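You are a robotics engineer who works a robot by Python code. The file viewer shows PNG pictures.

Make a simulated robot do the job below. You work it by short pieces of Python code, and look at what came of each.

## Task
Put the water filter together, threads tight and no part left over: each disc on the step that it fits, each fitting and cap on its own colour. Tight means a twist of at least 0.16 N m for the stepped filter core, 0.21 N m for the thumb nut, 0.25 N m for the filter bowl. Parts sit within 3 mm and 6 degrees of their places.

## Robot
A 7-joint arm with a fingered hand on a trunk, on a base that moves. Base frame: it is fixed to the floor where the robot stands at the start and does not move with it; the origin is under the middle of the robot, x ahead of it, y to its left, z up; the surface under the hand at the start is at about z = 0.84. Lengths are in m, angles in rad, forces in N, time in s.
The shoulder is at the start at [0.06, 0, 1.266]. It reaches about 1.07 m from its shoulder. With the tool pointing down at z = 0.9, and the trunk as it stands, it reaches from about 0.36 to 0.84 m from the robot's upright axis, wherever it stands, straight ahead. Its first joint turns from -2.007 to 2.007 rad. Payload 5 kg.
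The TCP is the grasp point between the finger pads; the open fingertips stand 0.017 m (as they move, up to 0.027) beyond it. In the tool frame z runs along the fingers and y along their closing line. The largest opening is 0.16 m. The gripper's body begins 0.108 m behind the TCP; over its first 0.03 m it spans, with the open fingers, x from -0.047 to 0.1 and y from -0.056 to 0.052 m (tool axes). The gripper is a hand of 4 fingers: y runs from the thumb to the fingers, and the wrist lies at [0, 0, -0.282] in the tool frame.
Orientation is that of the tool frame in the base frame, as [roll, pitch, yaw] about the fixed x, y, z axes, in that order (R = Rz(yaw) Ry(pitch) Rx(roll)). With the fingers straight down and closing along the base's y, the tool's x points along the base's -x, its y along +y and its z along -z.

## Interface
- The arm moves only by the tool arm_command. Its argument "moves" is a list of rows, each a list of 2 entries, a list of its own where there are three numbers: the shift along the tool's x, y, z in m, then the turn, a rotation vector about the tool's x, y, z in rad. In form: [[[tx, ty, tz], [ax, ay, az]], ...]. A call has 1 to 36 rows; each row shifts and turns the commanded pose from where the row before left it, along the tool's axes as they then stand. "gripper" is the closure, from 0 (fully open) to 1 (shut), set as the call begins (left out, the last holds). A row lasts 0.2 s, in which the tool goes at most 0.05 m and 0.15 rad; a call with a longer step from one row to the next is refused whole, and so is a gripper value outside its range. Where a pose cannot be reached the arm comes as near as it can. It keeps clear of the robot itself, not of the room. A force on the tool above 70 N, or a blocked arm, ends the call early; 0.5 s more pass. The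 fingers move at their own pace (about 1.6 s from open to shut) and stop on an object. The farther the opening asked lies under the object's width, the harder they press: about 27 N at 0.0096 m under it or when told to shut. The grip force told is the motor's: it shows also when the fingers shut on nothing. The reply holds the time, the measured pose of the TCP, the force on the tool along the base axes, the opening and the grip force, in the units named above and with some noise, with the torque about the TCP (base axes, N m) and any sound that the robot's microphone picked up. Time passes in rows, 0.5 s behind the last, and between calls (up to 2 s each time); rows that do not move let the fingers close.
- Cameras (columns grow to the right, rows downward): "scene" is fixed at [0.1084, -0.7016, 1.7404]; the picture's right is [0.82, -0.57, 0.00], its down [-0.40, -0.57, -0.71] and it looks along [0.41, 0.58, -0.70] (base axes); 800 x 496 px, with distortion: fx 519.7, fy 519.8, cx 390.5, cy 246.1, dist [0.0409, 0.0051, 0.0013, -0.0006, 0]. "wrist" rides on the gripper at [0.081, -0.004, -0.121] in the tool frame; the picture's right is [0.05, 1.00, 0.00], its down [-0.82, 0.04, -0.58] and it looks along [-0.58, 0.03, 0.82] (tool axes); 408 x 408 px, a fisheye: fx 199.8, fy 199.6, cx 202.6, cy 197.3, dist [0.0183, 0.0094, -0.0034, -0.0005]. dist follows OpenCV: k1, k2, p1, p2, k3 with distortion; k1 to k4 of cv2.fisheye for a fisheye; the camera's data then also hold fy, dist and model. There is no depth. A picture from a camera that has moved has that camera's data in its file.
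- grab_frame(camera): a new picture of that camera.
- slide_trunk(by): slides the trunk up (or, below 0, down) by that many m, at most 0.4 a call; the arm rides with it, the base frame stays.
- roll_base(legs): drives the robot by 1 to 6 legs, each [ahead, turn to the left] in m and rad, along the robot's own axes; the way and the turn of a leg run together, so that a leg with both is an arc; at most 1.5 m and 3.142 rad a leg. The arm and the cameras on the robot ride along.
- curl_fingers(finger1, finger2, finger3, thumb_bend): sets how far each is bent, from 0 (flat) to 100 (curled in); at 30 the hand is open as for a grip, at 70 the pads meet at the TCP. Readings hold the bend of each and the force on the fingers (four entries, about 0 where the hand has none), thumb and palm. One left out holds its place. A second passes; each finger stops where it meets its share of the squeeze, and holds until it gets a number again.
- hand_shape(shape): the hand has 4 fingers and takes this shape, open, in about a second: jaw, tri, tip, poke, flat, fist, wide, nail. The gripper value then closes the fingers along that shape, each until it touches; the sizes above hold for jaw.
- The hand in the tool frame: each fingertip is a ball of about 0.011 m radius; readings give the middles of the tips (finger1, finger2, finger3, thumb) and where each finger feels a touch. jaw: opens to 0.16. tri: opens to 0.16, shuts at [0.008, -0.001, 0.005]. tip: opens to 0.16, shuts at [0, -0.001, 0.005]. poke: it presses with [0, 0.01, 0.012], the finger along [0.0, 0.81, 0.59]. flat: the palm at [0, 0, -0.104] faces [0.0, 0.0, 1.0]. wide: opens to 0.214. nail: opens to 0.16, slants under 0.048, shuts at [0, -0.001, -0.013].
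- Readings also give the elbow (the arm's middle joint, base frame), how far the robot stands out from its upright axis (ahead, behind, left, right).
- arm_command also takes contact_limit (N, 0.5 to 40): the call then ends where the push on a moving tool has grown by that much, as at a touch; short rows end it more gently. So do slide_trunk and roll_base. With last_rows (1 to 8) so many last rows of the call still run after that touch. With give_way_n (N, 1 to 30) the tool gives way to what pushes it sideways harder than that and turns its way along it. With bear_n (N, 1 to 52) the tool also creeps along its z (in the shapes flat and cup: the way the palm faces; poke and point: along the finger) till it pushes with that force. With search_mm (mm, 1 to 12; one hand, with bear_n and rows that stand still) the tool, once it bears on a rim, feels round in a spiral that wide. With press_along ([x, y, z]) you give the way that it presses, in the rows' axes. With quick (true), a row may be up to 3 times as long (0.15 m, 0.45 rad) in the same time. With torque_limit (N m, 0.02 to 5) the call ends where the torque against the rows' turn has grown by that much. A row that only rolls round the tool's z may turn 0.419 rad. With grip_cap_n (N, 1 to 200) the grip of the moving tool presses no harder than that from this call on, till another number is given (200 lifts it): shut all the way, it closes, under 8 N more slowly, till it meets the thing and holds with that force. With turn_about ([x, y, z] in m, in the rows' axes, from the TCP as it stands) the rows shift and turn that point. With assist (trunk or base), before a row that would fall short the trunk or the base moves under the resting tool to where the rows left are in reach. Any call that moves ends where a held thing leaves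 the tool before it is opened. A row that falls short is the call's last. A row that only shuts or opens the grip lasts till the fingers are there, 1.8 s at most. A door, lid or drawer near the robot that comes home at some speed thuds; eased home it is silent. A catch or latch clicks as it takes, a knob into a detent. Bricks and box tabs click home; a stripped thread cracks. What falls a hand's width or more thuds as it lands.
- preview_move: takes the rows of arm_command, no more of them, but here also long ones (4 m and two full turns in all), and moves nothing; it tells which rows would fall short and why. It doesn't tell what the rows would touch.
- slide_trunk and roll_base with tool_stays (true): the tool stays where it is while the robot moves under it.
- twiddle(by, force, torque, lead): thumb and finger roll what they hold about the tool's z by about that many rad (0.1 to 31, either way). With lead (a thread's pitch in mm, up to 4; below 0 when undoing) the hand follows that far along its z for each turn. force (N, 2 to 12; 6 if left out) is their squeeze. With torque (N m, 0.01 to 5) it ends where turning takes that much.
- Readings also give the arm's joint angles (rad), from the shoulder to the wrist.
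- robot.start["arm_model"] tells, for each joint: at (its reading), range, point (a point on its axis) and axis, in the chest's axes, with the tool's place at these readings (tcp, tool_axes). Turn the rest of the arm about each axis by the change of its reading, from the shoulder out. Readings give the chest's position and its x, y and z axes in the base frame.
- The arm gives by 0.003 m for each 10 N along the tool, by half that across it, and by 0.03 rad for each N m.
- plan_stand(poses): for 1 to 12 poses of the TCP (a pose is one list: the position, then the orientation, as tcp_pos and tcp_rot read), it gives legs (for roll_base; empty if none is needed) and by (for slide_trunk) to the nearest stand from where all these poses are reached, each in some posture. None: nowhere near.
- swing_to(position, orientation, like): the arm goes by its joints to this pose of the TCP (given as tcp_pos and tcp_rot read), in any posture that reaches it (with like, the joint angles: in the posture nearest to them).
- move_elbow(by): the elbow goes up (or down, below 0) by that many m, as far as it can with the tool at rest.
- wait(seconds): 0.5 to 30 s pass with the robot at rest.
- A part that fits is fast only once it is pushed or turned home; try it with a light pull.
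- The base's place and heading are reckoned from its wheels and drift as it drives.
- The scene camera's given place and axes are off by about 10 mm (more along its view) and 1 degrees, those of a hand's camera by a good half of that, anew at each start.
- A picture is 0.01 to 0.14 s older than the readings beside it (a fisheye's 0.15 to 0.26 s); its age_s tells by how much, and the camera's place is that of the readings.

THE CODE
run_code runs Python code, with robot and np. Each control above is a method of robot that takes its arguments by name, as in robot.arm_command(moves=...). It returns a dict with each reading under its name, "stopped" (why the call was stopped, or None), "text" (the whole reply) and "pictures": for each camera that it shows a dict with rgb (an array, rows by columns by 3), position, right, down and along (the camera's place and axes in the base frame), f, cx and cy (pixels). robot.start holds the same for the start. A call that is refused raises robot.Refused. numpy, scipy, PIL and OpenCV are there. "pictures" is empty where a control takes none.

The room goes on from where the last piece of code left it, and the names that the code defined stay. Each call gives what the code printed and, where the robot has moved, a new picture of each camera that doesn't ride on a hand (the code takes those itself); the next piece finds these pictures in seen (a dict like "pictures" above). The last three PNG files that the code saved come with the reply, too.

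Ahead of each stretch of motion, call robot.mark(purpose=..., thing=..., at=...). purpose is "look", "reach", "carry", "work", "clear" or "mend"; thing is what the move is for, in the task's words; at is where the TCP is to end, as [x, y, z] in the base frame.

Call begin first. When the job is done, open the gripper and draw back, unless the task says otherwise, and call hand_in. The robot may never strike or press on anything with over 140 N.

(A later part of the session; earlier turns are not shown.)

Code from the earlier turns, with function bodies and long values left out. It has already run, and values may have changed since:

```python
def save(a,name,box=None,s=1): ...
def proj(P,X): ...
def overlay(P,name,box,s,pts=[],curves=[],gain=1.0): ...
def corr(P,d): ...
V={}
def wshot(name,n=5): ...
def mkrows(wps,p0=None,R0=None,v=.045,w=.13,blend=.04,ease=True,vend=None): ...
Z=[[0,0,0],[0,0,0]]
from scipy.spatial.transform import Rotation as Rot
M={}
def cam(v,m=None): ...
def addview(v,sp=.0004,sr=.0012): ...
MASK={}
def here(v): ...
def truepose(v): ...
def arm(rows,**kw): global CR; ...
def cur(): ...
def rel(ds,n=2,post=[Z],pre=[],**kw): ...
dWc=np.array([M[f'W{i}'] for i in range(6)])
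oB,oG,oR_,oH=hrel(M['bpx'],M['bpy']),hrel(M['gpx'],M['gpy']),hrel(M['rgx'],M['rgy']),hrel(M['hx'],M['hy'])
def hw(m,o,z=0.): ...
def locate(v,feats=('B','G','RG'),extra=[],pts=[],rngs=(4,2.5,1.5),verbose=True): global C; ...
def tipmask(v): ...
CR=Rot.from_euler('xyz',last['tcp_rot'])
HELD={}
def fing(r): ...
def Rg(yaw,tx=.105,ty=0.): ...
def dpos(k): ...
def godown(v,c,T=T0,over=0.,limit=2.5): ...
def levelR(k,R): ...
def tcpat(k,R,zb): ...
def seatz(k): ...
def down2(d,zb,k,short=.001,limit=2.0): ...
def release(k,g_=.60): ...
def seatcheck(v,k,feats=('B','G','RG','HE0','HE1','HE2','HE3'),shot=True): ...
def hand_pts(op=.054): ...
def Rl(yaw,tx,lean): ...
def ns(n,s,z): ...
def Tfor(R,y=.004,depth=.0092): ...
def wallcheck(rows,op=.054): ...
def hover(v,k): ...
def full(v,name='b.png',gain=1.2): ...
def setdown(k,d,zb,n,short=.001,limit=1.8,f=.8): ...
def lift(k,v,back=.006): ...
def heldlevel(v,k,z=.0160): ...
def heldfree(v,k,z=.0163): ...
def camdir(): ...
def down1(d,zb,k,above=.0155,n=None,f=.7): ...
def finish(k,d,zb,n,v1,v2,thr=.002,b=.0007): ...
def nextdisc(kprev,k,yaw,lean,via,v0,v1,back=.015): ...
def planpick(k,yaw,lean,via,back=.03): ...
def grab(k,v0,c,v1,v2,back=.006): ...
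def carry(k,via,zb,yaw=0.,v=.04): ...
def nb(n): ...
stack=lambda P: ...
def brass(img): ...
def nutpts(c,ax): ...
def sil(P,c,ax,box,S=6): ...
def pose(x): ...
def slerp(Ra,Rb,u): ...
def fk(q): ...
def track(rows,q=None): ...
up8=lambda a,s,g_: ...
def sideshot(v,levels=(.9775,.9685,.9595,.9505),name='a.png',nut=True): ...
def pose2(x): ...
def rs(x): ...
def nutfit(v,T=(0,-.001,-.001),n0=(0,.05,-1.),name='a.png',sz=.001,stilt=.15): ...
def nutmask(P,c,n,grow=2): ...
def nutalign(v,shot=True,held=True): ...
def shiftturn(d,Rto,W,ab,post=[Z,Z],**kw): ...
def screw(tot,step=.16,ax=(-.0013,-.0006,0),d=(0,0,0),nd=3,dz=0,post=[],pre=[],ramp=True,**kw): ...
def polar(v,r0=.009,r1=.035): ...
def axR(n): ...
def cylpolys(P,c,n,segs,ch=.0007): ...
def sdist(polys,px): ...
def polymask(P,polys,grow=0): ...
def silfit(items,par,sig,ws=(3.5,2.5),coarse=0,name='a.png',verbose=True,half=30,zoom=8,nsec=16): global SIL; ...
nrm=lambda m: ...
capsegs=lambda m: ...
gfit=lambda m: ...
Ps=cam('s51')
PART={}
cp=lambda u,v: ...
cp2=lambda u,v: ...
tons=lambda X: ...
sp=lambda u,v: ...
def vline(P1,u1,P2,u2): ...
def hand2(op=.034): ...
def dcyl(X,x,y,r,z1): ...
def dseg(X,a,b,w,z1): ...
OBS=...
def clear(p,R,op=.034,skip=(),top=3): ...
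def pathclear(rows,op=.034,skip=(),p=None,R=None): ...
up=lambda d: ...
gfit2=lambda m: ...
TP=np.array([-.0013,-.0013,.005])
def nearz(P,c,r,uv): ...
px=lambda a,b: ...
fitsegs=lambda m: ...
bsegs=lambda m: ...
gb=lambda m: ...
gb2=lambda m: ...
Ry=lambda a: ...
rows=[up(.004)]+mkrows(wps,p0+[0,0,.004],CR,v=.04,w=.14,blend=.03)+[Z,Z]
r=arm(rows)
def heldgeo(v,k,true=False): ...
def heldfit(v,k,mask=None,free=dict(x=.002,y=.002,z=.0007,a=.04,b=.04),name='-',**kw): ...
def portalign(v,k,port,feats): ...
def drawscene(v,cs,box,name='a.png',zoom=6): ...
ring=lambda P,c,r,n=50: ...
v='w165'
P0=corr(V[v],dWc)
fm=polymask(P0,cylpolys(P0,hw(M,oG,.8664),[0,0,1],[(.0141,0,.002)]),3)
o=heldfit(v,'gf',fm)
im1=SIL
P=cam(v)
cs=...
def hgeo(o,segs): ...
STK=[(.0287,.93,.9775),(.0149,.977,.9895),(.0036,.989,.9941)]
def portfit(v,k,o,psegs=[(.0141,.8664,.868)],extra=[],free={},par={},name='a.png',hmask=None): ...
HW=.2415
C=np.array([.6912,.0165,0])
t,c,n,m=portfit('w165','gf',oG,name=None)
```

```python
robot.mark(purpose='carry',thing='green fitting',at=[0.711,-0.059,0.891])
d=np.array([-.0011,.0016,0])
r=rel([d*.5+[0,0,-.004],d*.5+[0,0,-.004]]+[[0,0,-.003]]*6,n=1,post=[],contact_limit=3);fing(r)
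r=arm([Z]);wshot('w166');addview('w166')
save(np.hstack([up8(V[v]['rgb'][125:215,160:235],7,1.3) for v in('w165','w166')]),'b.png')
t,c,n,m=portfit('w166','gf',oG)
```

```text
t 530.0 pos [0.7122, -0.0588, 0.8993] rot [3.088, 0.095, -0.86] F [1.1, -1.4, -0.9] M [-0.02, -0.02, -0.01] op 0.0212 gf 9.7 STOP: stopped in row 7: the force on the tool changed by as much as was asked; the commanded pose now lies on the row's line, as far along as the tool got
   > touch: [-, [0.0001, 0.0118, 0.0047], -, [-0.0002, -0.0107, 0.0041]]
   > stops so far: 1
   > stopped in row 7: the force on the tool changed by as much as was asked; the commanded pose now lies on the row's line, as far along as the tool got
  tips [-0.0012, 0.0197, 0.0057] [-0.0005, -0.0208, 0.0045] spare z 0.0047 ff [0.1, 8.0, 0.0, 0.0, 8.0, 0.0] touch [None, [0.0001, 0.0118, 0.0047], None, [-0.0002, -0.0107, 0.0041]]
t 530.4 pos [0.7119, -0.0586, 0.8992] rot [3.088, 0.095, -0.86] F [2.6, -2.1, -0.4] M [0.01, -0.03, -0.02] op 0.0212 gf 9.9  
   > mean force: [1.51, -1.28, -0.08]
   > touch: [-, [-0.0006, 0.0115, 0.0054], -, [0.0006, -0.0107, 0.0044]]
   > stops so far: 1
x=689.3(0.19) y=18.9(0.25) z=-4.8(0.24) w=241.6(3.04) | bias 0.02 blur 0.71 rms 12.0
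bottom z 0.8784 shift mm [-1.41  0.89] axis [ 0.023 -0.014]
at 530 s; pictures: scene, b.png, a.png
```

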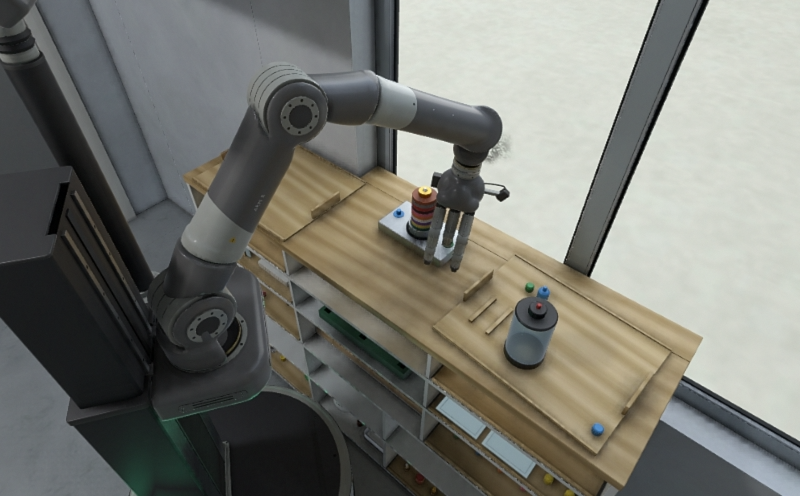

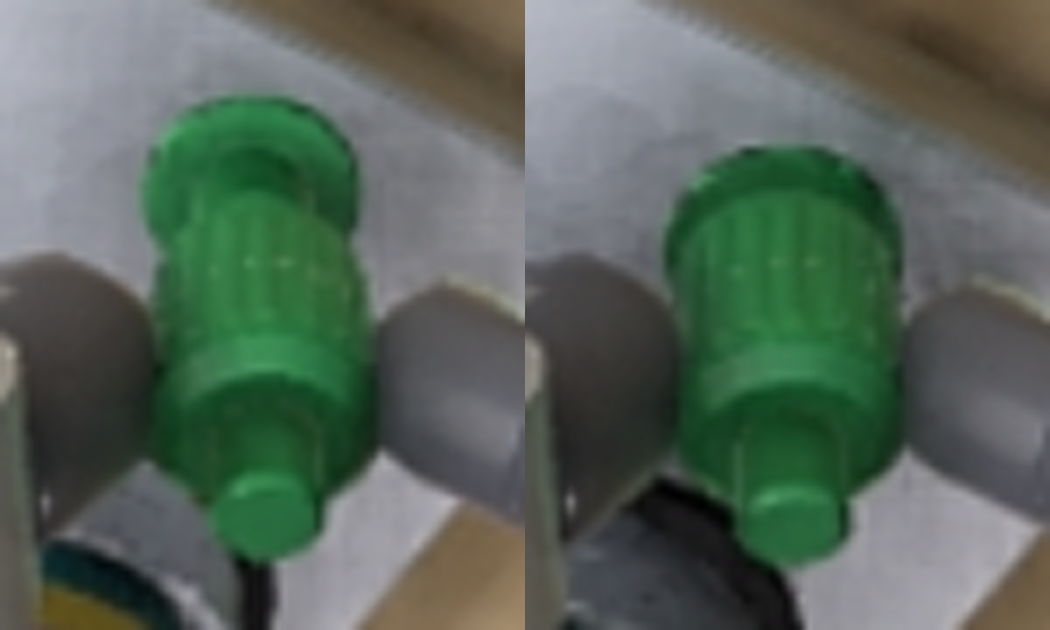

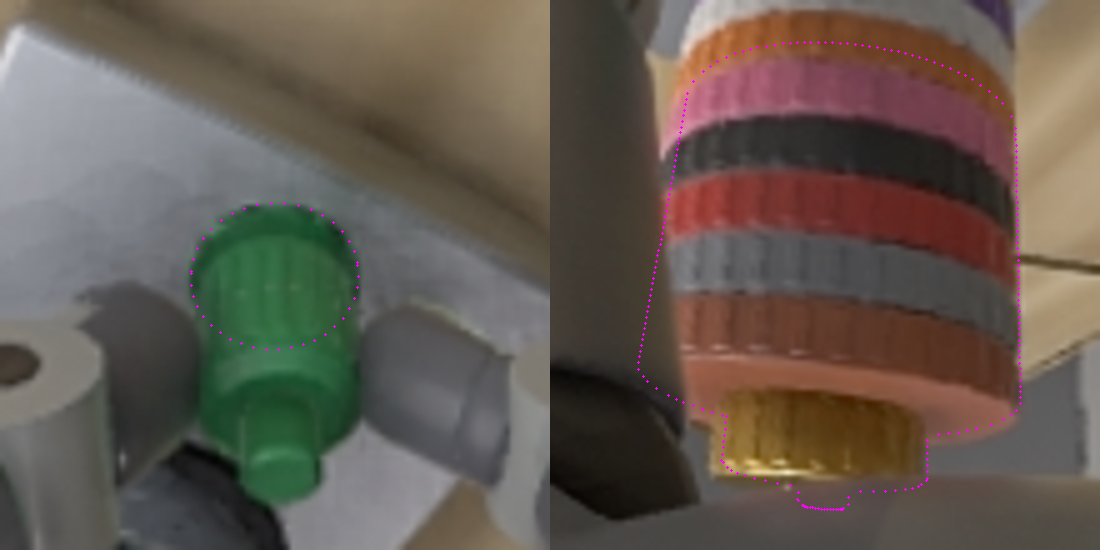

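```python
d=np.array([.0007,-.0006,0])
r=rel([d+[0,0,-.0015]]+[[0,0,-.002]]*4,n=1,post=[],contact_limit=6);fing(r)
r=arm([Z]);wshot('w167');addview('w167')
save(np.hstack([up8(V[v]['rgb'][125:215,160:235],7,1.3) for v in('w166','w167')]),'b.png')
```

```text
t 532.0 pos [0.712, -0.0599, 0.8947] rot [3.088, 0.097, -0.86] F [0.0, -0.7, 3.5] M [0.04, 0.0, 0.0] op 0.0212 gf 9.9 STOP: stopped in row 5: the force on the tool changed by as much as was asked; the commanded pose now lies on the row's line, as far along as the tool got
   > touch: [-, [-0.0003, 0.0135, 0.0046], -, [0.0004, -0.0108, 0.0042]]
   > heard: snap
   > stops so far: 1
   > stopped in row 5: the force on the tool changed by as much as was asked; the commanded pose now lies on the row's line, as far along as the tool got
  tips [-0.0012, 0.0197, 0.0057] [-0.0002, -0.0209, 0.0036] spare z 0.0047 ff [0.0, 9.2, 0.0, 0.0, 9.1, 0.0] touch [None, [-0.0003, 0.0135, 0.0046], None, [0.0004, -0.0108, 0.0042]]
t 532.3 pos [0.7118, -0.0598, 0.8949] rot [3.088, 0.097, -0.86] F [2.3, -1.8, 0.6] M [-0.04, -0.01, 0.0] op 0.0213 gf 10.0  
   > mean force: [0.84, -1.16, 2.22]
   > touch: [-, [0.0008, 0.0119, 0.0045], -, [0.0007, -0.0111, 0.0034]]
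   > stops so far: 1
at 532 s; pictures: scene, b.png
```

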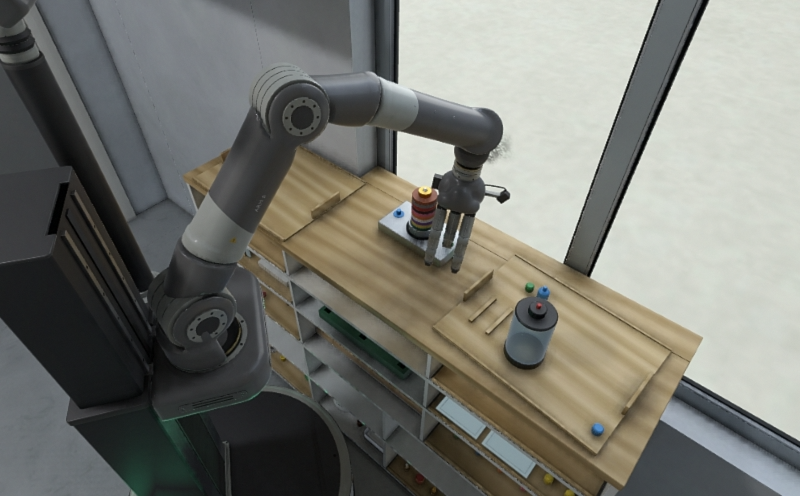

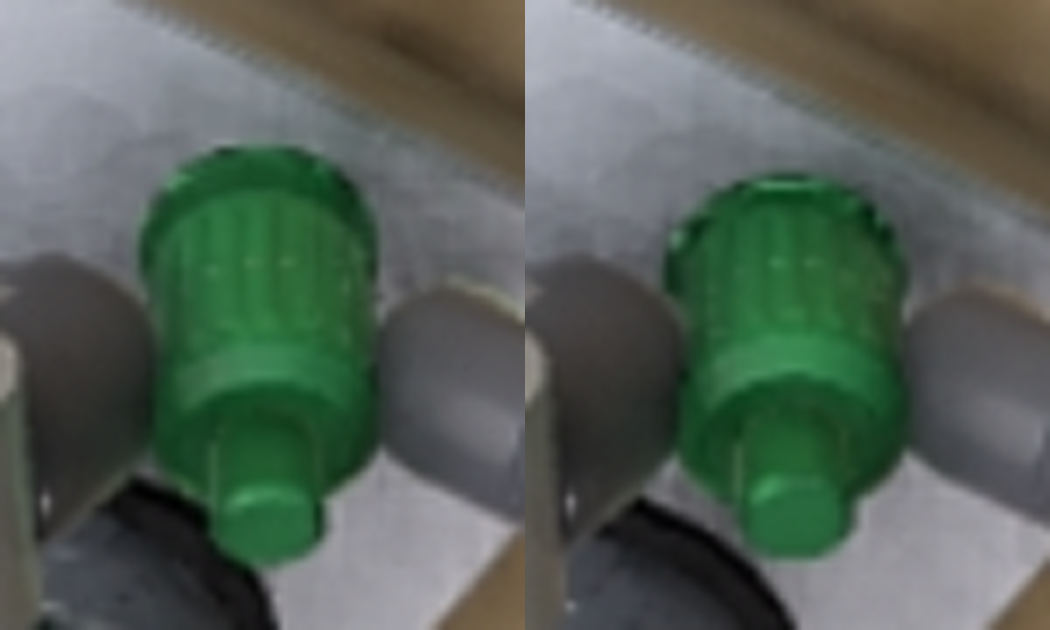

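```python
robot.mark(purpose='work',thing='green fitting',at=[0.712,-0.06,0.893])
r=rel([[.0002,-.0003,-.0012]]+[[0,0,-.0012]]*2,n=1,post=[Z,Z],grip_cap_n=15);fing(r)
wshot('w168');addview('w168')
r=rel([[0,0,.002]]*3,n=1,post=[Z,Z]);fing(r)
wshot('w169');addview('w169')
save(np.hstack([up8(V[v]['rgb'][125:215,160:235],6,1.3) for v in('w167','w168','w169')]),'b.png')
```

```text
t 533.4 pos [0.712, -0.0596, 0.8942] rot [3.09, 0.096, -0.86] F [2.3, -1.0, 8.0] M [0.01, 0.02, 0.0] op 0.0211 gf 14.8  
   > mean force: [2.37, -1.35, 6.7]
   > touch: [-, [-0.0006, 0.0135, 0.0049], -, [0.0002, -0.011, 0.0036]]
   > stops so far: 1
  tips [-0.0012, 0.0197, 0.0057] [-0.0003, -0.0203, 0.0023] spare z 0.0047 ff [0.1, 13.6, 0.0, 0.0, 14.5, 0.0] touch [None, [-0.0006, 0.0135, 0.0049], None, [0.0002, -0.011, 0.0036]]
t 534.5 pos [0.7131, -0.0604, 0.895] rot [3.086, 0.099, -0.862] F [-0.7, -0.5, -3.3] M [-0.03, 0.03, 0.02] op 0.0196 gf 15.0  
   > mean force: [0.09, -0.65, -3.89]
   > touch: [-, [-0.0003, 0.0141, 0.006], -, [0.0002, -0.0112, 0.0042]]
   > stops so far: 1
  tips [-0.0012, 0.0197, 0.0057] [0.0005, -0.0214, 0.0045] spare z 0.0047 ff [0.0, 12.5, 0.0, 0.0, 11.9, 0.0] touch [None, [-0.0003, 0.0141, 0.006], None, [0.0002, -0.0112, 0.0042]]
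at 535 s; pictures: scene, b.png
```

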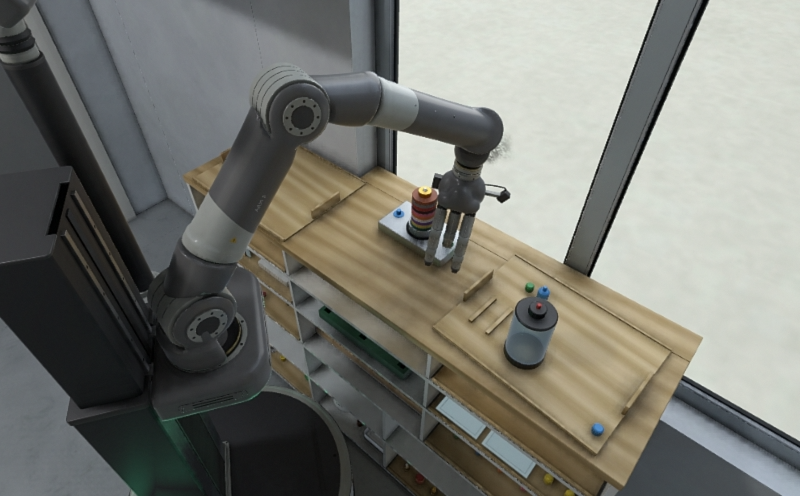

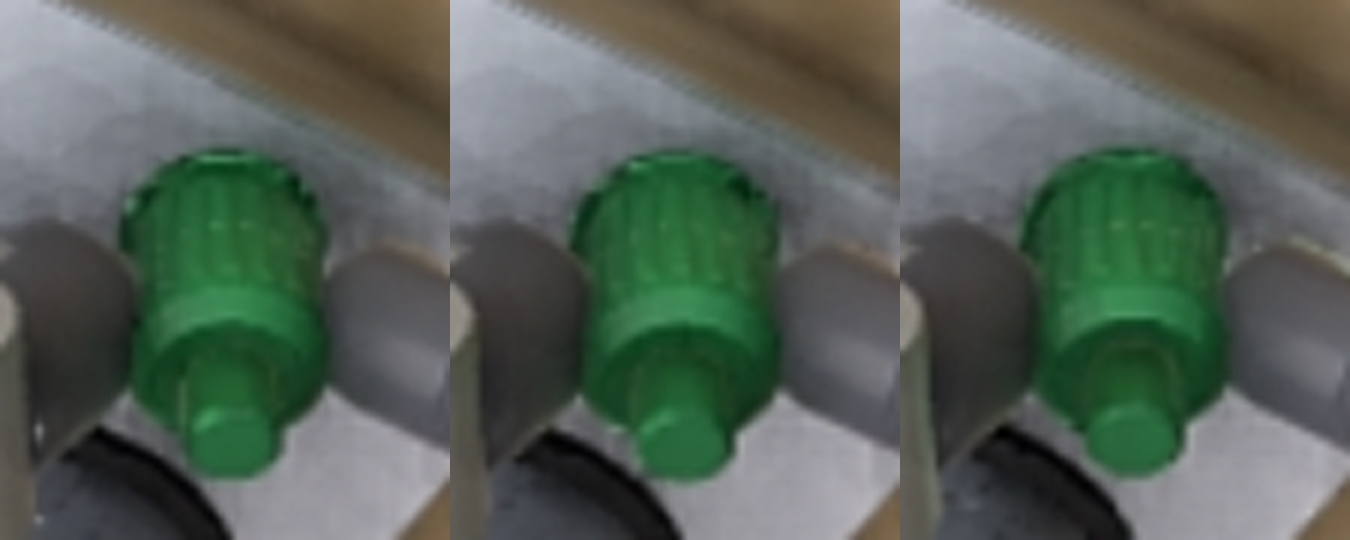

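```python
del OBS['gf']
GFP=np.array([.7112,-.0597]);OBS['gfit']=lambda X:np.minimum(dcyl(X,*GFP,.0125,.898),dcyl(X,*GFP,.005,.911))
robot.mark(purpose='clear',thing='green fitting',at=[0.713,-0.06,0.94])
RGC=Rg(-4.66,.03,0);gcp=np.array([.7848,-.2568,0])
p0=cur()[0]
wps=[(p0+[0,0,.055],CR),([.765,-.20,.945],Rg(-4.5,.035,.02)),(gcp+[0,0,.935],RGC),(gcp+[0,0,.9],RGC)]
rows=[Z]+mkrows(wps,p0,CR,v=.04,w=.14,blend=.025)+[Z,Z]
pathclear(rows,.032);print(clear(gcp+[0,0,.8645],RGC,.032,skip=('gc',)))
p,R=cur();o=[]
for a in rows:
    p=p+R.apply(a[0]);R=R*Rot.from_rotvec(a[1]);o.append(clear(p,R,.032,top=1)[0])
print(o,track(rows)[-1][0].round(2))
```

```text
rows 12 [(4, 'gfit', 'f2', 0), (24, 'bowl', 'spare', 8), (25, 'stack', 'thumb', 0), (27, 'gc', 'thumb', 9)] every row is in reach
[(-1, 'rails', 'spare'), (17, 'handle', 'spare'), (19, 'bf', 'thumb')]
[(4, 'gfit', 'f2'), (9, 'gfit', 'f2'), (28, 'gfit', 'thumb'), (47, 'gfit', 'thumb'), (61, 'handle', 'spare'), (58, 'handle', 'f2'), (53, 'bowl', 'spare'), (30, 'bowl', 'spare'), (24, 'bowl', 'spare'), (24, 'bowl', 'spare'), (24, 'bowl', 'spare'), (24, 'bowl', 'spare')] [-0.19  0.81 -0.35  1.1  -0.21  1.54  2.17]
at 535 s; pictures: scene
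```

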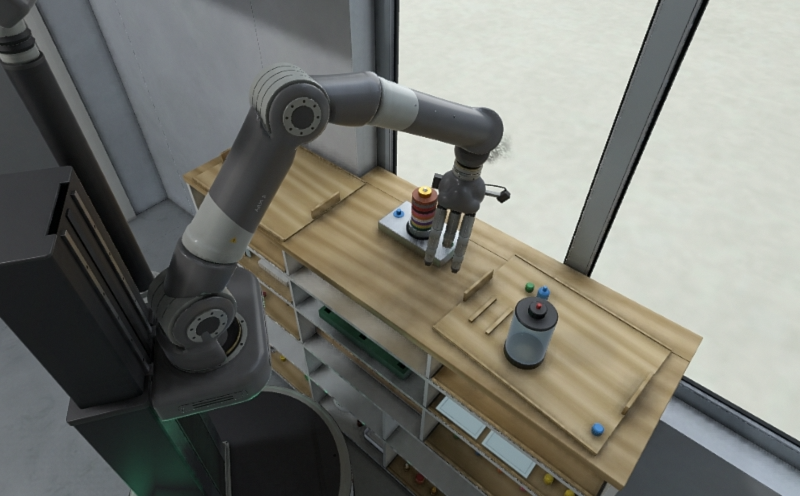

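```python
robot.mark(purpose='reach',thing='green cap',at=[0.7848,-0.2568,0.8648])
r=arm(rows,gripper=.8);fing(r)
wshot('w170');addview('w170');full('w170','b.png');Pw=cam('w170')
PART['gc'].update(a=0.,b=0.)
m=silfit([(Pw,gfit,None)],PART['gc'],dict(x=.01,y=.01),coarse=4,name=None)
PART['gc']=silfit([(Pw,gfit,None),(Ps,gfit2,None)],{**m,'dx':.7855-m['x'],'dy':-.2584-m['y']},dict(x=.01,y=.01,dx=.004,dy=.004,r=.002,h=.003),name='-',half=28,zoom=8);im=SIL
m=silfit([(Pw,gfit,None)],{**PART['gf'],'x':.7895,'y':-.291,'z':.846},dict(x=.01,y=.01),coarse=3,name=None)
PART['bf']=silfit([(Pw,gfit,None)],m,dict(x=.01,y=.01,r=.002,h=.002,rs=.002,H=.002),name='-',half=28,zoom=8)
save(np.hstack([im,SIL]),'a.png')
```

```text
t 537.9 pos [0.7848, -0.2553, 0.9006] rot [3.109, 0.0, -1.522] F [0.6, -0.4, -0.1] M [-0.01, 0.0, 0.0] op 0.0332 gf 0.0  
   > mean force: [0.33, -0.12, -0.43]
   > stops so far: 1
  tips [0.0009, 0.0256, 0.0061] [-0.0002, -0.0292, 0.0043] spare z -0.013 ff [0.1, 0.0, 0.0, 0.0, 0.0, 0.0] touch None
x=783.7(0.16) y=-256.8(0.20) | bias 0.02 blur 0.72 rms 5.2
x=783.6(0.16) y=-256.8(0.31) dx=1.9(0.54) dy=-1.6(0.41) r=9.1(0.21) h=14.2(0.95) | bias -0.01 blur 0.67 rms 5.1
x=788.7(0.18) y=-290.4(0.24) | bias -0.04 blur 0.93 rms 4.0
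x=788.8(0.19) y=-290.3(0.46) r=12.0(0.26) h=24.1(1.81) rs=4.7(2.00) H=40.0(2.00) | bias -0.0 blur 0.92 rms 4.0
at 538 s; pictures: scene, b.png, a.png
```

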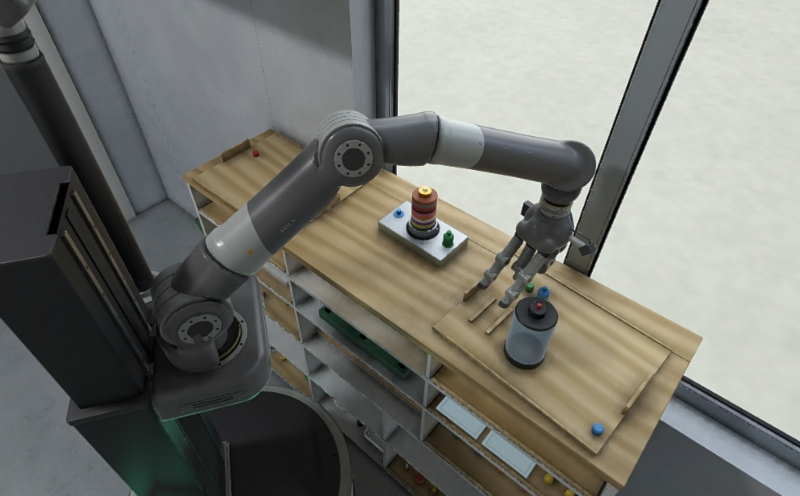

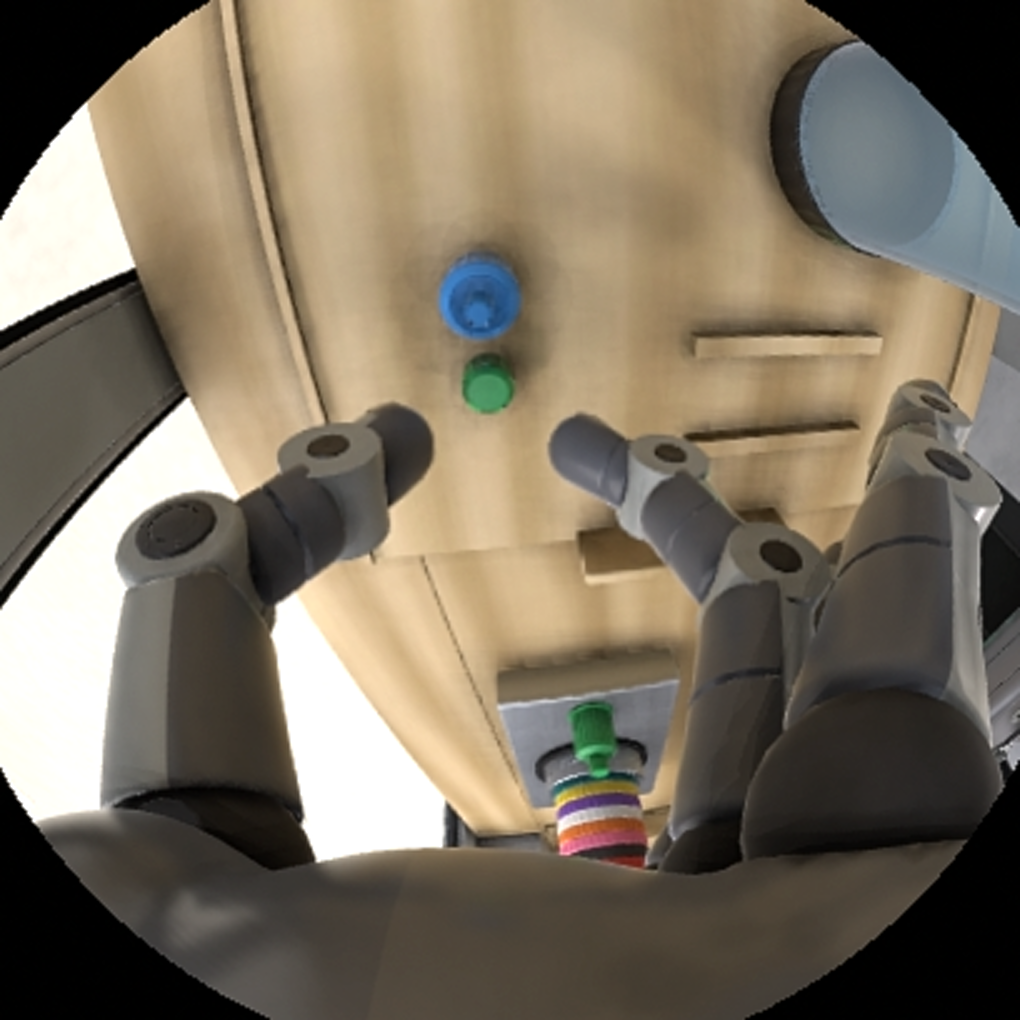

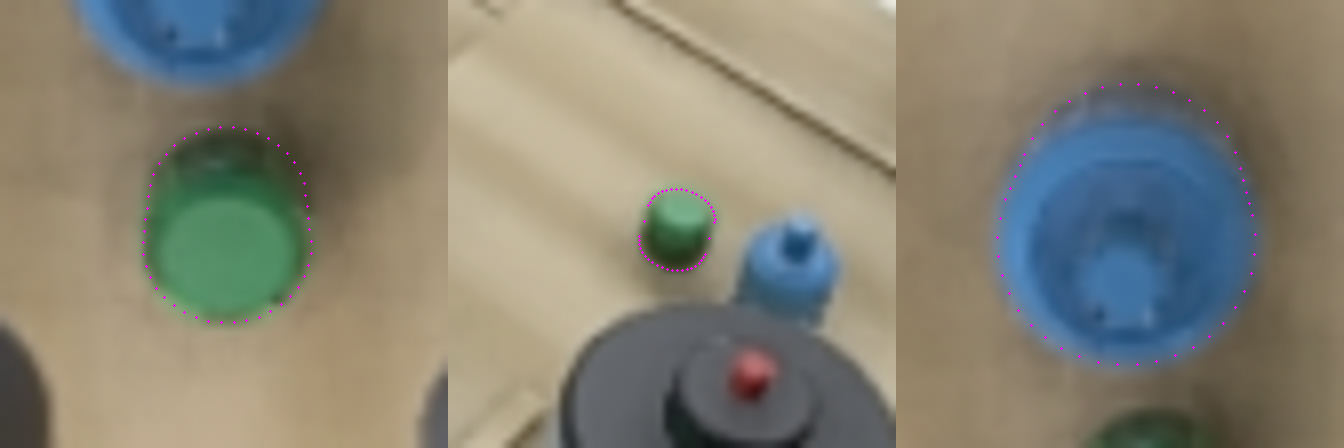

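```python
m=PART['gc']
r=godown('w170',np.array([m['x'],m['y'],.8595]),T=TP,over=.0015,limit=2.)
r=arm([Z]);wshot('w171');addview('w171');Pw=cam('w171')
capsegs=lambda m:[(m['r'],0,m['h']-.0012),(m['r']-.0012,.005,m['h'])]
m=silfit([(Pw,gfit,None)],PART['gc'],dict(x=.01,y=.01,z=.0007,r=.0003,h=.002),coarse=2,half=45,zoom=7)
p,R=here('w171');print('grip point in tool',(1e3*R.inv().apply(np.array([m['x'],m['y'],m['z']+.0135])-p)).round(1))
```

```text
move mm [  0.2  -3.7 -37.7]
t 540.4 pos [0.783, -0.2595, 0.8651] rot [3.109, 0.0, -1.519] F [0.3, -0.3, 1.4] M [-0.02, -0.06, 0.02] op 0.0323 gf 0.0 STOP: stopped in row 6: the force on the tool changed by as much as was asked; the commanded pose now lies on the row's line, as far along as the tool got
   > touch: [-, -, -, [-0.0009, -0.032, 0.0196]]
   > stops so far: 1
   > stopped in row 6: the force on the tool changed by as much as was asked; the commanded pose now lies on the row's line, as far along as the tool got
  tips [0.0009, 0.0256, 0.0061] [-0.0001, -0.0278, 0.0037] spare z -0.013 ff [0.0, 0.1, 0.0, 0.0, 1.5, 0.0] touch [None, None, None, [-0.0009, -0.032, 0.0196]]
t 540.6 pos [0.783, -0.2595, 0.8652] rot [3.109, 0.0, -1.519] F [-0.9, -0.5, 1.5] M [-0.02, -0.05, 0.0] op 0.032 gf 0.0  
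   > mean force: [-0.31, -0.38, 1.8]
   > touch: [-, -, -, [-0.0008, -0.0325, 0.0181]]
   > stops so far: 1
x=785.8(0.16) y=-257.0(0.62) z=846.1(0.69) r=9.2(0.19) h=14.2(0.99) | bias 0.02 blur 0.71 rms 5.4
grip point in tool [-1.7 -2.9  5.7]
at 541 s; pictures: scene, a.png
```

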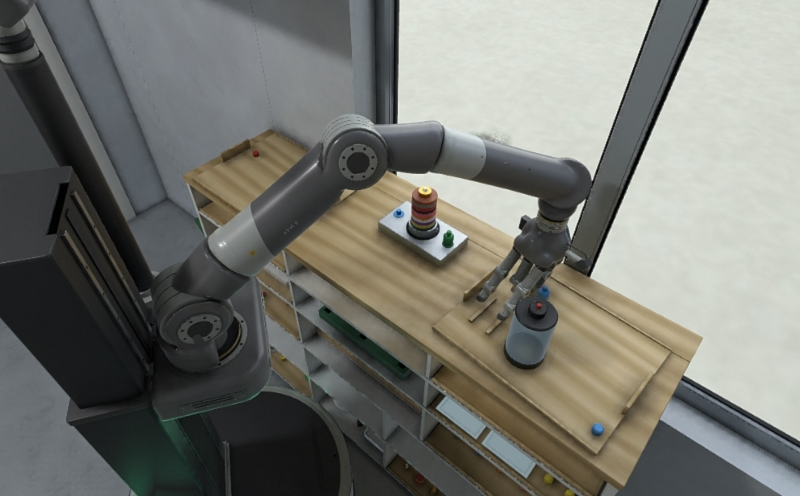

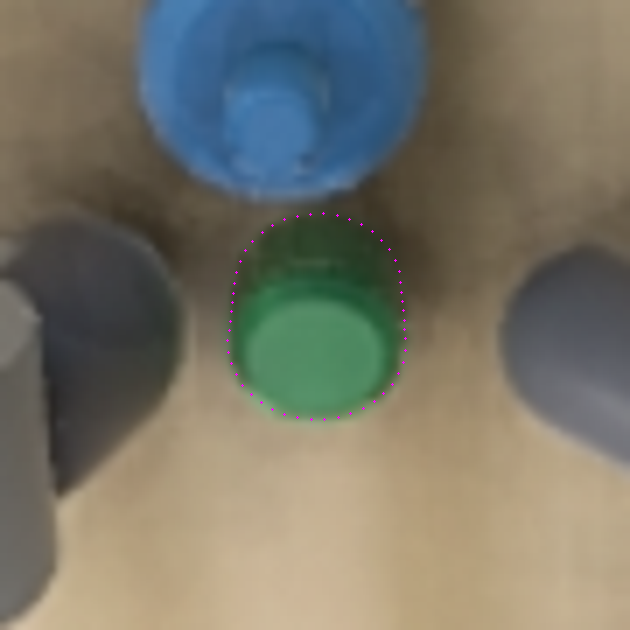

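```python
r=arm([[[-.0003,-.0019,-.0001],[0,0,0]],Z],gripper=.8);fing(r)
r=arm([Z,Z],gripper=1.,grip_cap_n=6);fing(r)
wshot('w172');addview('w172');Pw=cam('w172')
PART['gc'].update(r=.0091,h=.0145)
m=silfit([(Pw,gfit,None)],{**PART['gc'],'x':m['x'],'y':m['y']},dict(x=.01,y=.01,z=.0005),coarse=2,half=45,zoom=7)
p,R=here('w172');HELD['gc']=(R.inv().apply(gfit(m)[0]-p),R.inv().apply([0,0,1.]));print(HELD['gc'])
```

```text
t 541.1 pos [0.7858, -0.2597, 0.8652] rot [3.111, 0.0, -1.521] F [-0.1, -1.8, 2.2] M [-0.01, -0.06, -0.01] op 0.0316 gf 0.1  
   > touch: [-, -, -, [-0.0014, -0.0327, 0.0187]]
   > stops so far: 1
  tips [0.0009, 0.0256, 0.0061] [-0.0001, -0.0278, 0.0037] spare z -0.013 ff [0.1, 0.1, 0.1, 0.0, 2.7, 0.0] touch [None, None, None, [-0.0014, -0.0327, 0.0187]]
t 542.8 pos [0.7861, -0.2576, 0.8656] rot [3.111, -0.001, -1.52] F [1.6, 0.5, 2.4] M [0.01, -0.03, -0.02] op 0.0146 gf 6.2  
   > mean force: [0.83, -0.02, 2.36]
   > touch: [-, [-0.0001, 0.0078, 0.0056], -, [-0.0002, -0.0125, 0.0099]]
   > stops so far: 1
  tips [0.0003, 0.0165, 0.0054] [0.0004, -0.0198, 0.0045] spare z -0.0019 ff [0.0, 5.3, 0.0, 0.0, 7.2, 0.0] touch [None, [-0.0001, 0.0078, 0.0056], None, [-0.0002, -0.0125, 0.0099]]
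x=785.4(0.33) y=-256.6(0.43) z=846.0(0.50) | bias 0.0 blur 0.79 rms 5.1
(array([-0.0008, -0.0009,  0.0193]), array([ 0.0004,  0.0304, -0.9995]))
at 543 s; pictures: scene, a.png
```

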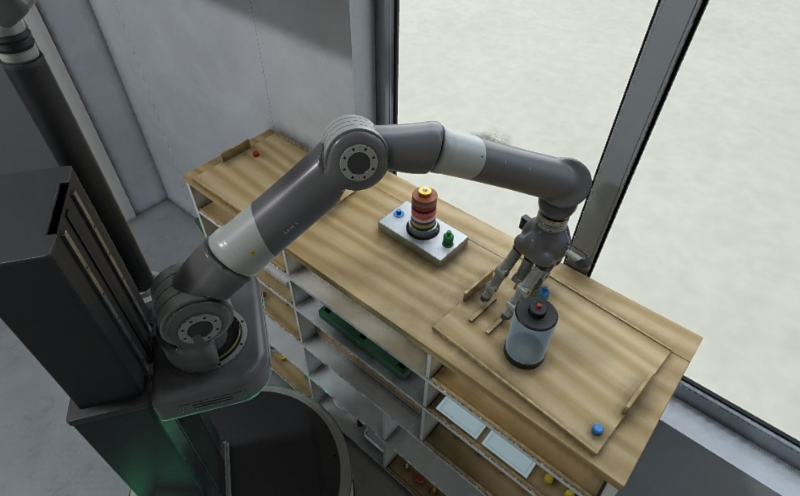

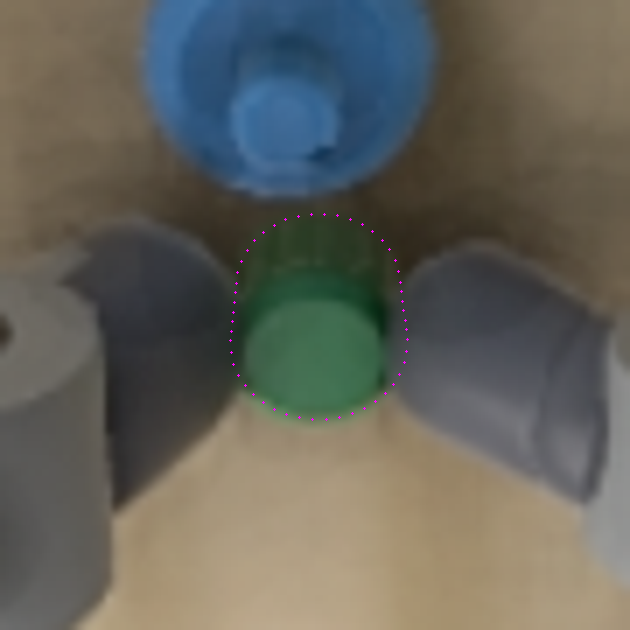

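```python
robot.mark(purpose='carry',thing='green cap',at=[0.7112,-0.0597,0.917])
r=rel([[0,0,.003],[0,0,.006],[0,0,.005]],n=1,post=[Z,Z]);fing(r)
wshot('w173');addview('w173')
o=heldfit('w173','gc',name='-');
save(np.hstack([SIL,up8(V['w172']['rgb'][135:225,150:240],6,1.3),up8(V['w173']['rgb'][135:225,150:240],6,1.3)]),'a.png')
```

```text
t 544.0 pos [0.7836, -0.2596, 0.8791] rot [3.108, 0.0, -1.521] F [0.9, 0.0, 0.2] M [0.01, 0.02, -0.01] op 0.0146 gf 6.1  
   > mean force: [-0.21, 0.19, -0.08]
   > touch: [-, [0.0004, 0.0078, 0.0056], -, [0.0001, -0.0094, 0.0049]]
   > stops so far: 1
  tips [0.0003, 0.0165, 0.0054] [0.0004, -0.0198, 0.0045] spare z 0.0029 ff [0.0, 5.3, 0.0, 0.0, 5.2, 0.0] touch [None, [0.0004, 0.0078, 0.0056], None, [0.0001, -0.0094, 0.0049]]
x=784.4(0.25) y=-257.7(0.43) z=858.5(0.65) a=-0.013(0.03) b=0.003(0.04) | bias 0.01 blur 0.76 rms 5.8
  held gc bottom in tool [-0.7 -1.3 19.3] was [-0.8 -0.9 19.3] axis [-0.005  0.045 -0.999] was [ 0.    0.03 -1.  ]
at 544 s; pictures: scene, a.png
```

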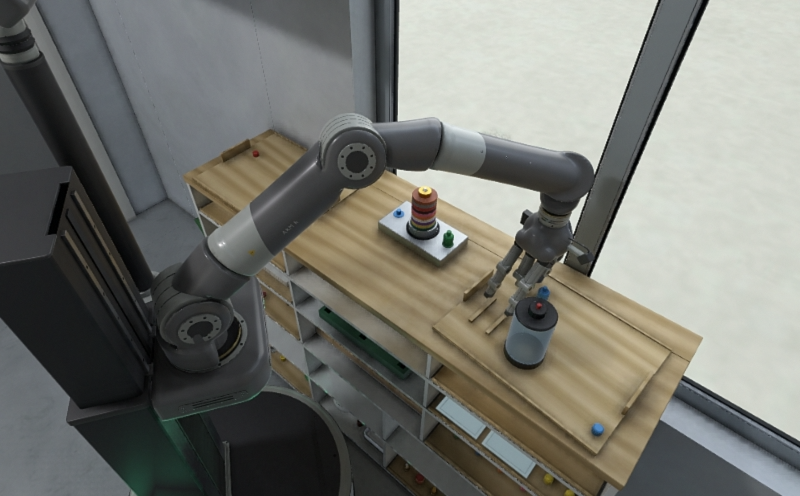

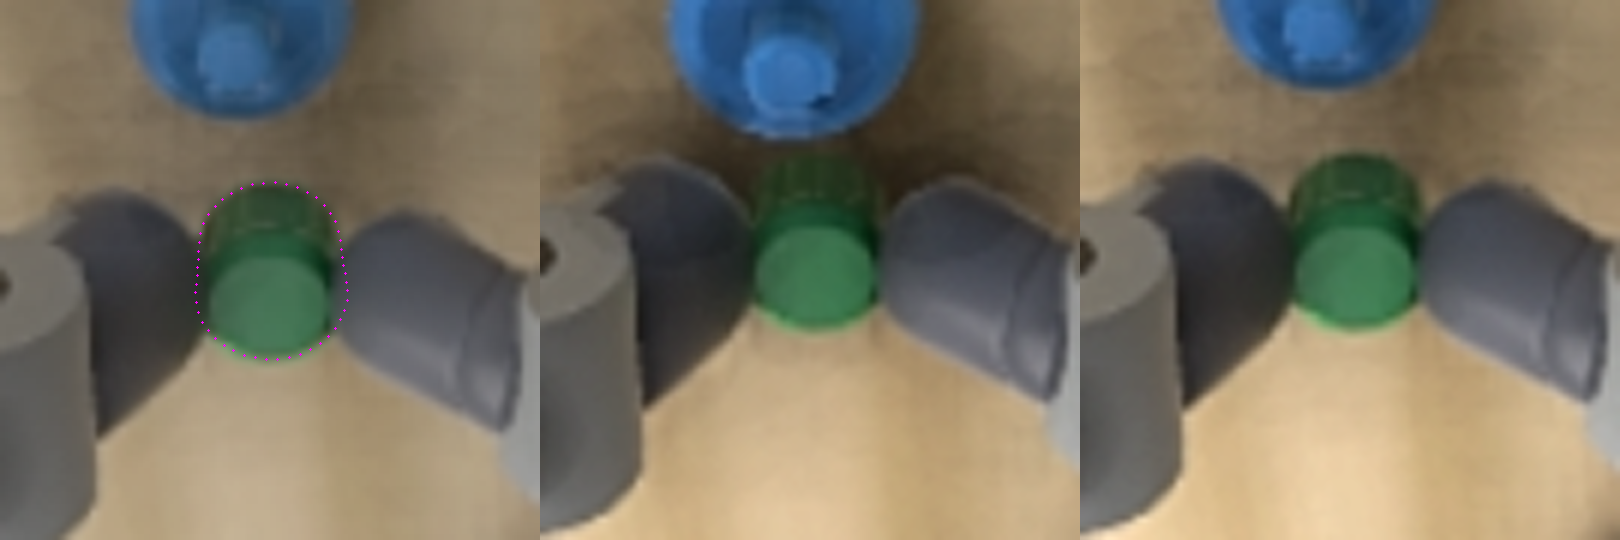

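```python
HELD['gc']=(np.array([-.0008,-.001,.0193]),np.array([0,.033,-.9995]))
del OBS['gc']
GFP=np.array([.7106,-.0592]);RP=Rg(-4.1,.033,0)
tgt=np.r_[GFP,.919]-RP.apply(HELD['gc'][0]);p0=cur()[0]
wps=[(p0+[0,0,.05],CR),([.75,-.16,.955],Rg(-4.4,.033,0)),(tgt+[.004,-.012,.012],RP),(tgt,RP)]
rows=mkrows(wps,p0,CR,v=.036,w=.13,blend=.03)+[Z,Z]
pathclear(rows,.018);print(clear(tgt-[0,0,.022],RP,.018,skip=('gfit',)))
r=arm(rows);fing(r)
wshot('w174');addview('w174');full('w174','a.png')
save(up8(V['w174']['rgb'][110:220,140:250],8,1.3),'b.png')
```

```text
rows 11 [(16, 'gfit', 'thumb', 8), (21, 'bf', 'thumb', 0), (21, 'bowl', 'spare', 0), (29, 'stack', 'thumb', 8)] every row is in reach
[(29, 'stack', 'thumb'), (58, 'handle', 'spare'), (82, 'glass', 'thumb')]
t 546.3 pos [0.7128, -0.059, 0.9389] rot [3.109, 0.002, -0.967] F [-0.4, 0.0, -0.5] M [0.01, 0.0, 0.01] op 0.0146 gf 5.8  
   > mean force: [0.17, 1.02, -0.3]
   > touch: [-, [0.0003, 0.0084, 0.0065], -, [0.0, -0.0089, 0.0042]]
   > stops so far: 1
  tips [0.0003, 0.0165, 0.0054] [0.0004, -0.0198, 0.0045] spare z 0.0029 ff [0.0, 5.3, 0.0, 0.1, 5.2, 0.1] touch [None, [0.0003, 0.0084, 0.0065], None, [0.0, -0.0089, 0.0042]]
at 546 s; pictures: scene, a.png, b.png
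```

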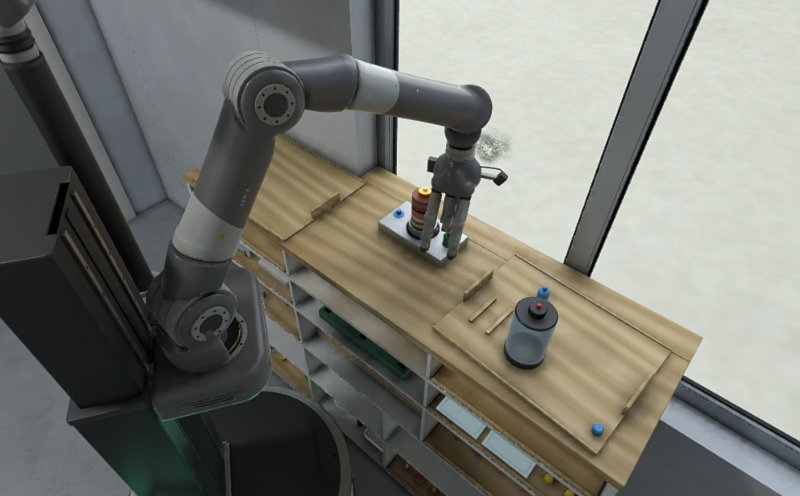

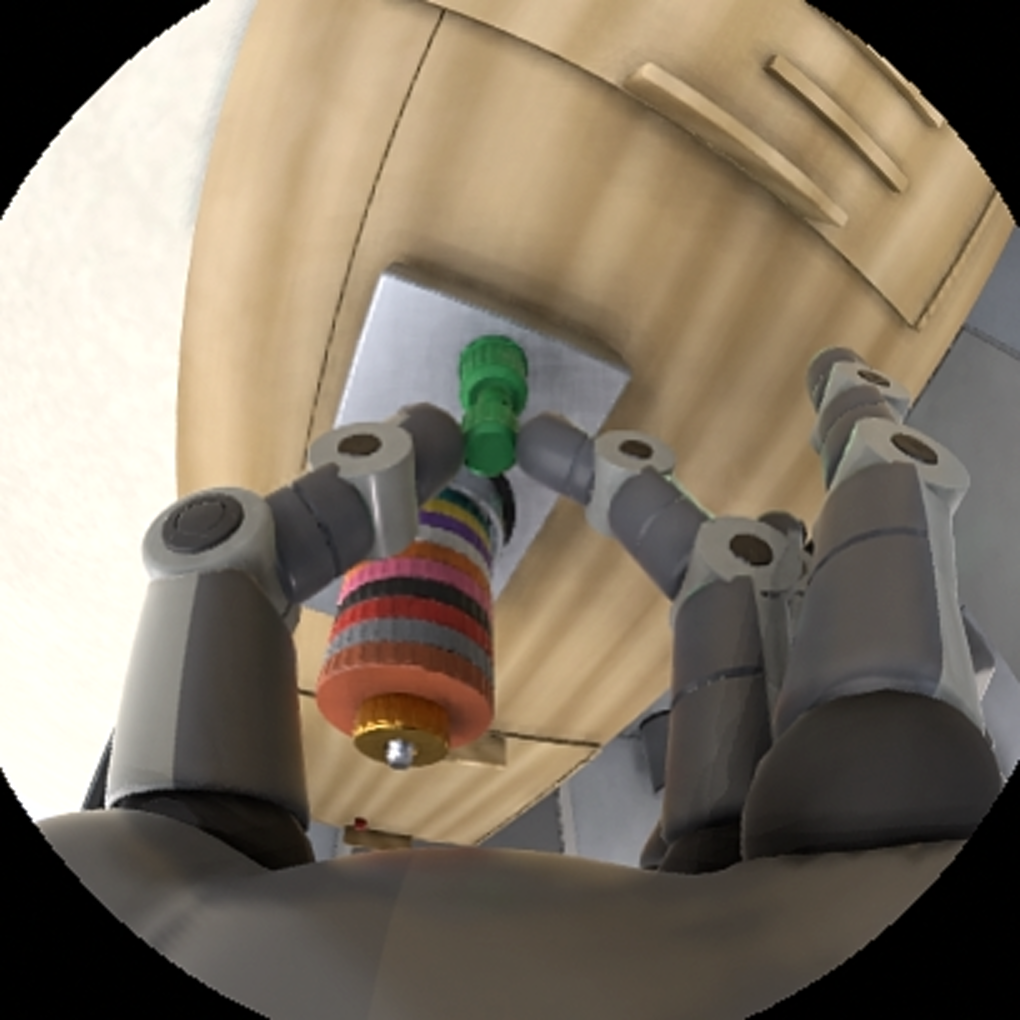

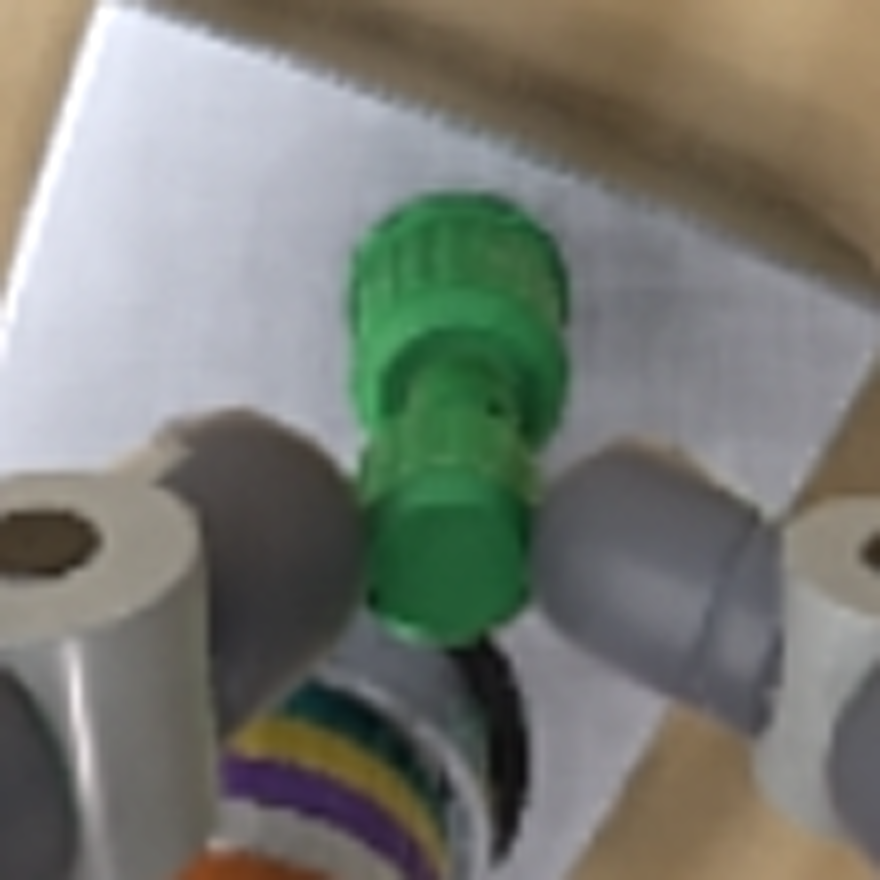

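```python
gseat=lambda m:(np.array([m['x'],m['y'],m['z']]),nrm(m),fitsegs(m)+[(.0141,m['f']-.0016,m['f'])])
P0=corr(V['w168'],dWc);c,n=heldgeo('w168','gf')
S0=silfit([(P0,gseat,None)],{**PART['gf'],'x':c[0],'y':c[1],'z':c[2],'a':0.,'b':0.,'f':-.002},dict(x=.002,y=.002,z=.0005,f=.003),name='-',half=45,zoom=6);im=SIL
def capalign(v,k,S,z,name='-'):
    P=corr(V[v],dWc);c,n=heldgeo(v,k);m1=polymask(P,cylpolys(P,c,n,capsegs(PART[k])),3)
    m=silfit([(P,gseat,m1)],{**S,'z':z},dict(x=.005,y=.005,z=.0008),coarse=3,name=name,half=45,zoom=6)
    t=np.array([m['x'],m['y'],m['z']+m['H']]);print('cap bottom over spigot top mm',round(1e3*(c[2]-t[2]),1),'shift mm',(1e3*(t-c)[:2]).round(2),'in tool',(1e3*here(v)[1].inv().apply(np.r_[(t-c)[:2],0])[:2]).round(2),'axis',n[:2].round(3));return t,c,m
t,c,m=capalign('w174','gc',S0,S0['z'])
save(np.hstack([im,SIL]),'a.png')
P=corr(V['w174'],dWc);c,n=heldgeo('w174','gc')
overlay(P,'b.png',(165,125,230,200),10,[],[ring(P,t,.0047,30),ring(P,t-[0,0,.0115],.0047,30),ring(P,t-[0,0,.0115],.0092),ring(P,t-[0,0,.0148],.0122),ring(P,c,.0091),ring(P,c+[0,0,.0145],.0075)],1.2)
```

```text
x=709.6(0.34) y=-58.1(0.30) z=869.7(0.47) f=1.6(0.70) | bias 0.04 blur 0.82 rms 8.7
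x=710.0(0.24) y=-57.8(0.30) z=869.7(0.75) | bias -0.01 blur 0.7 rms 5.2
cap bottom over spigot top mm 9.9 shift mm [-0.77 -0.76] in tool [0.19 1.06] axis [-0.001 -0.003]
at 546 s; pictures: a.png, b.png
```

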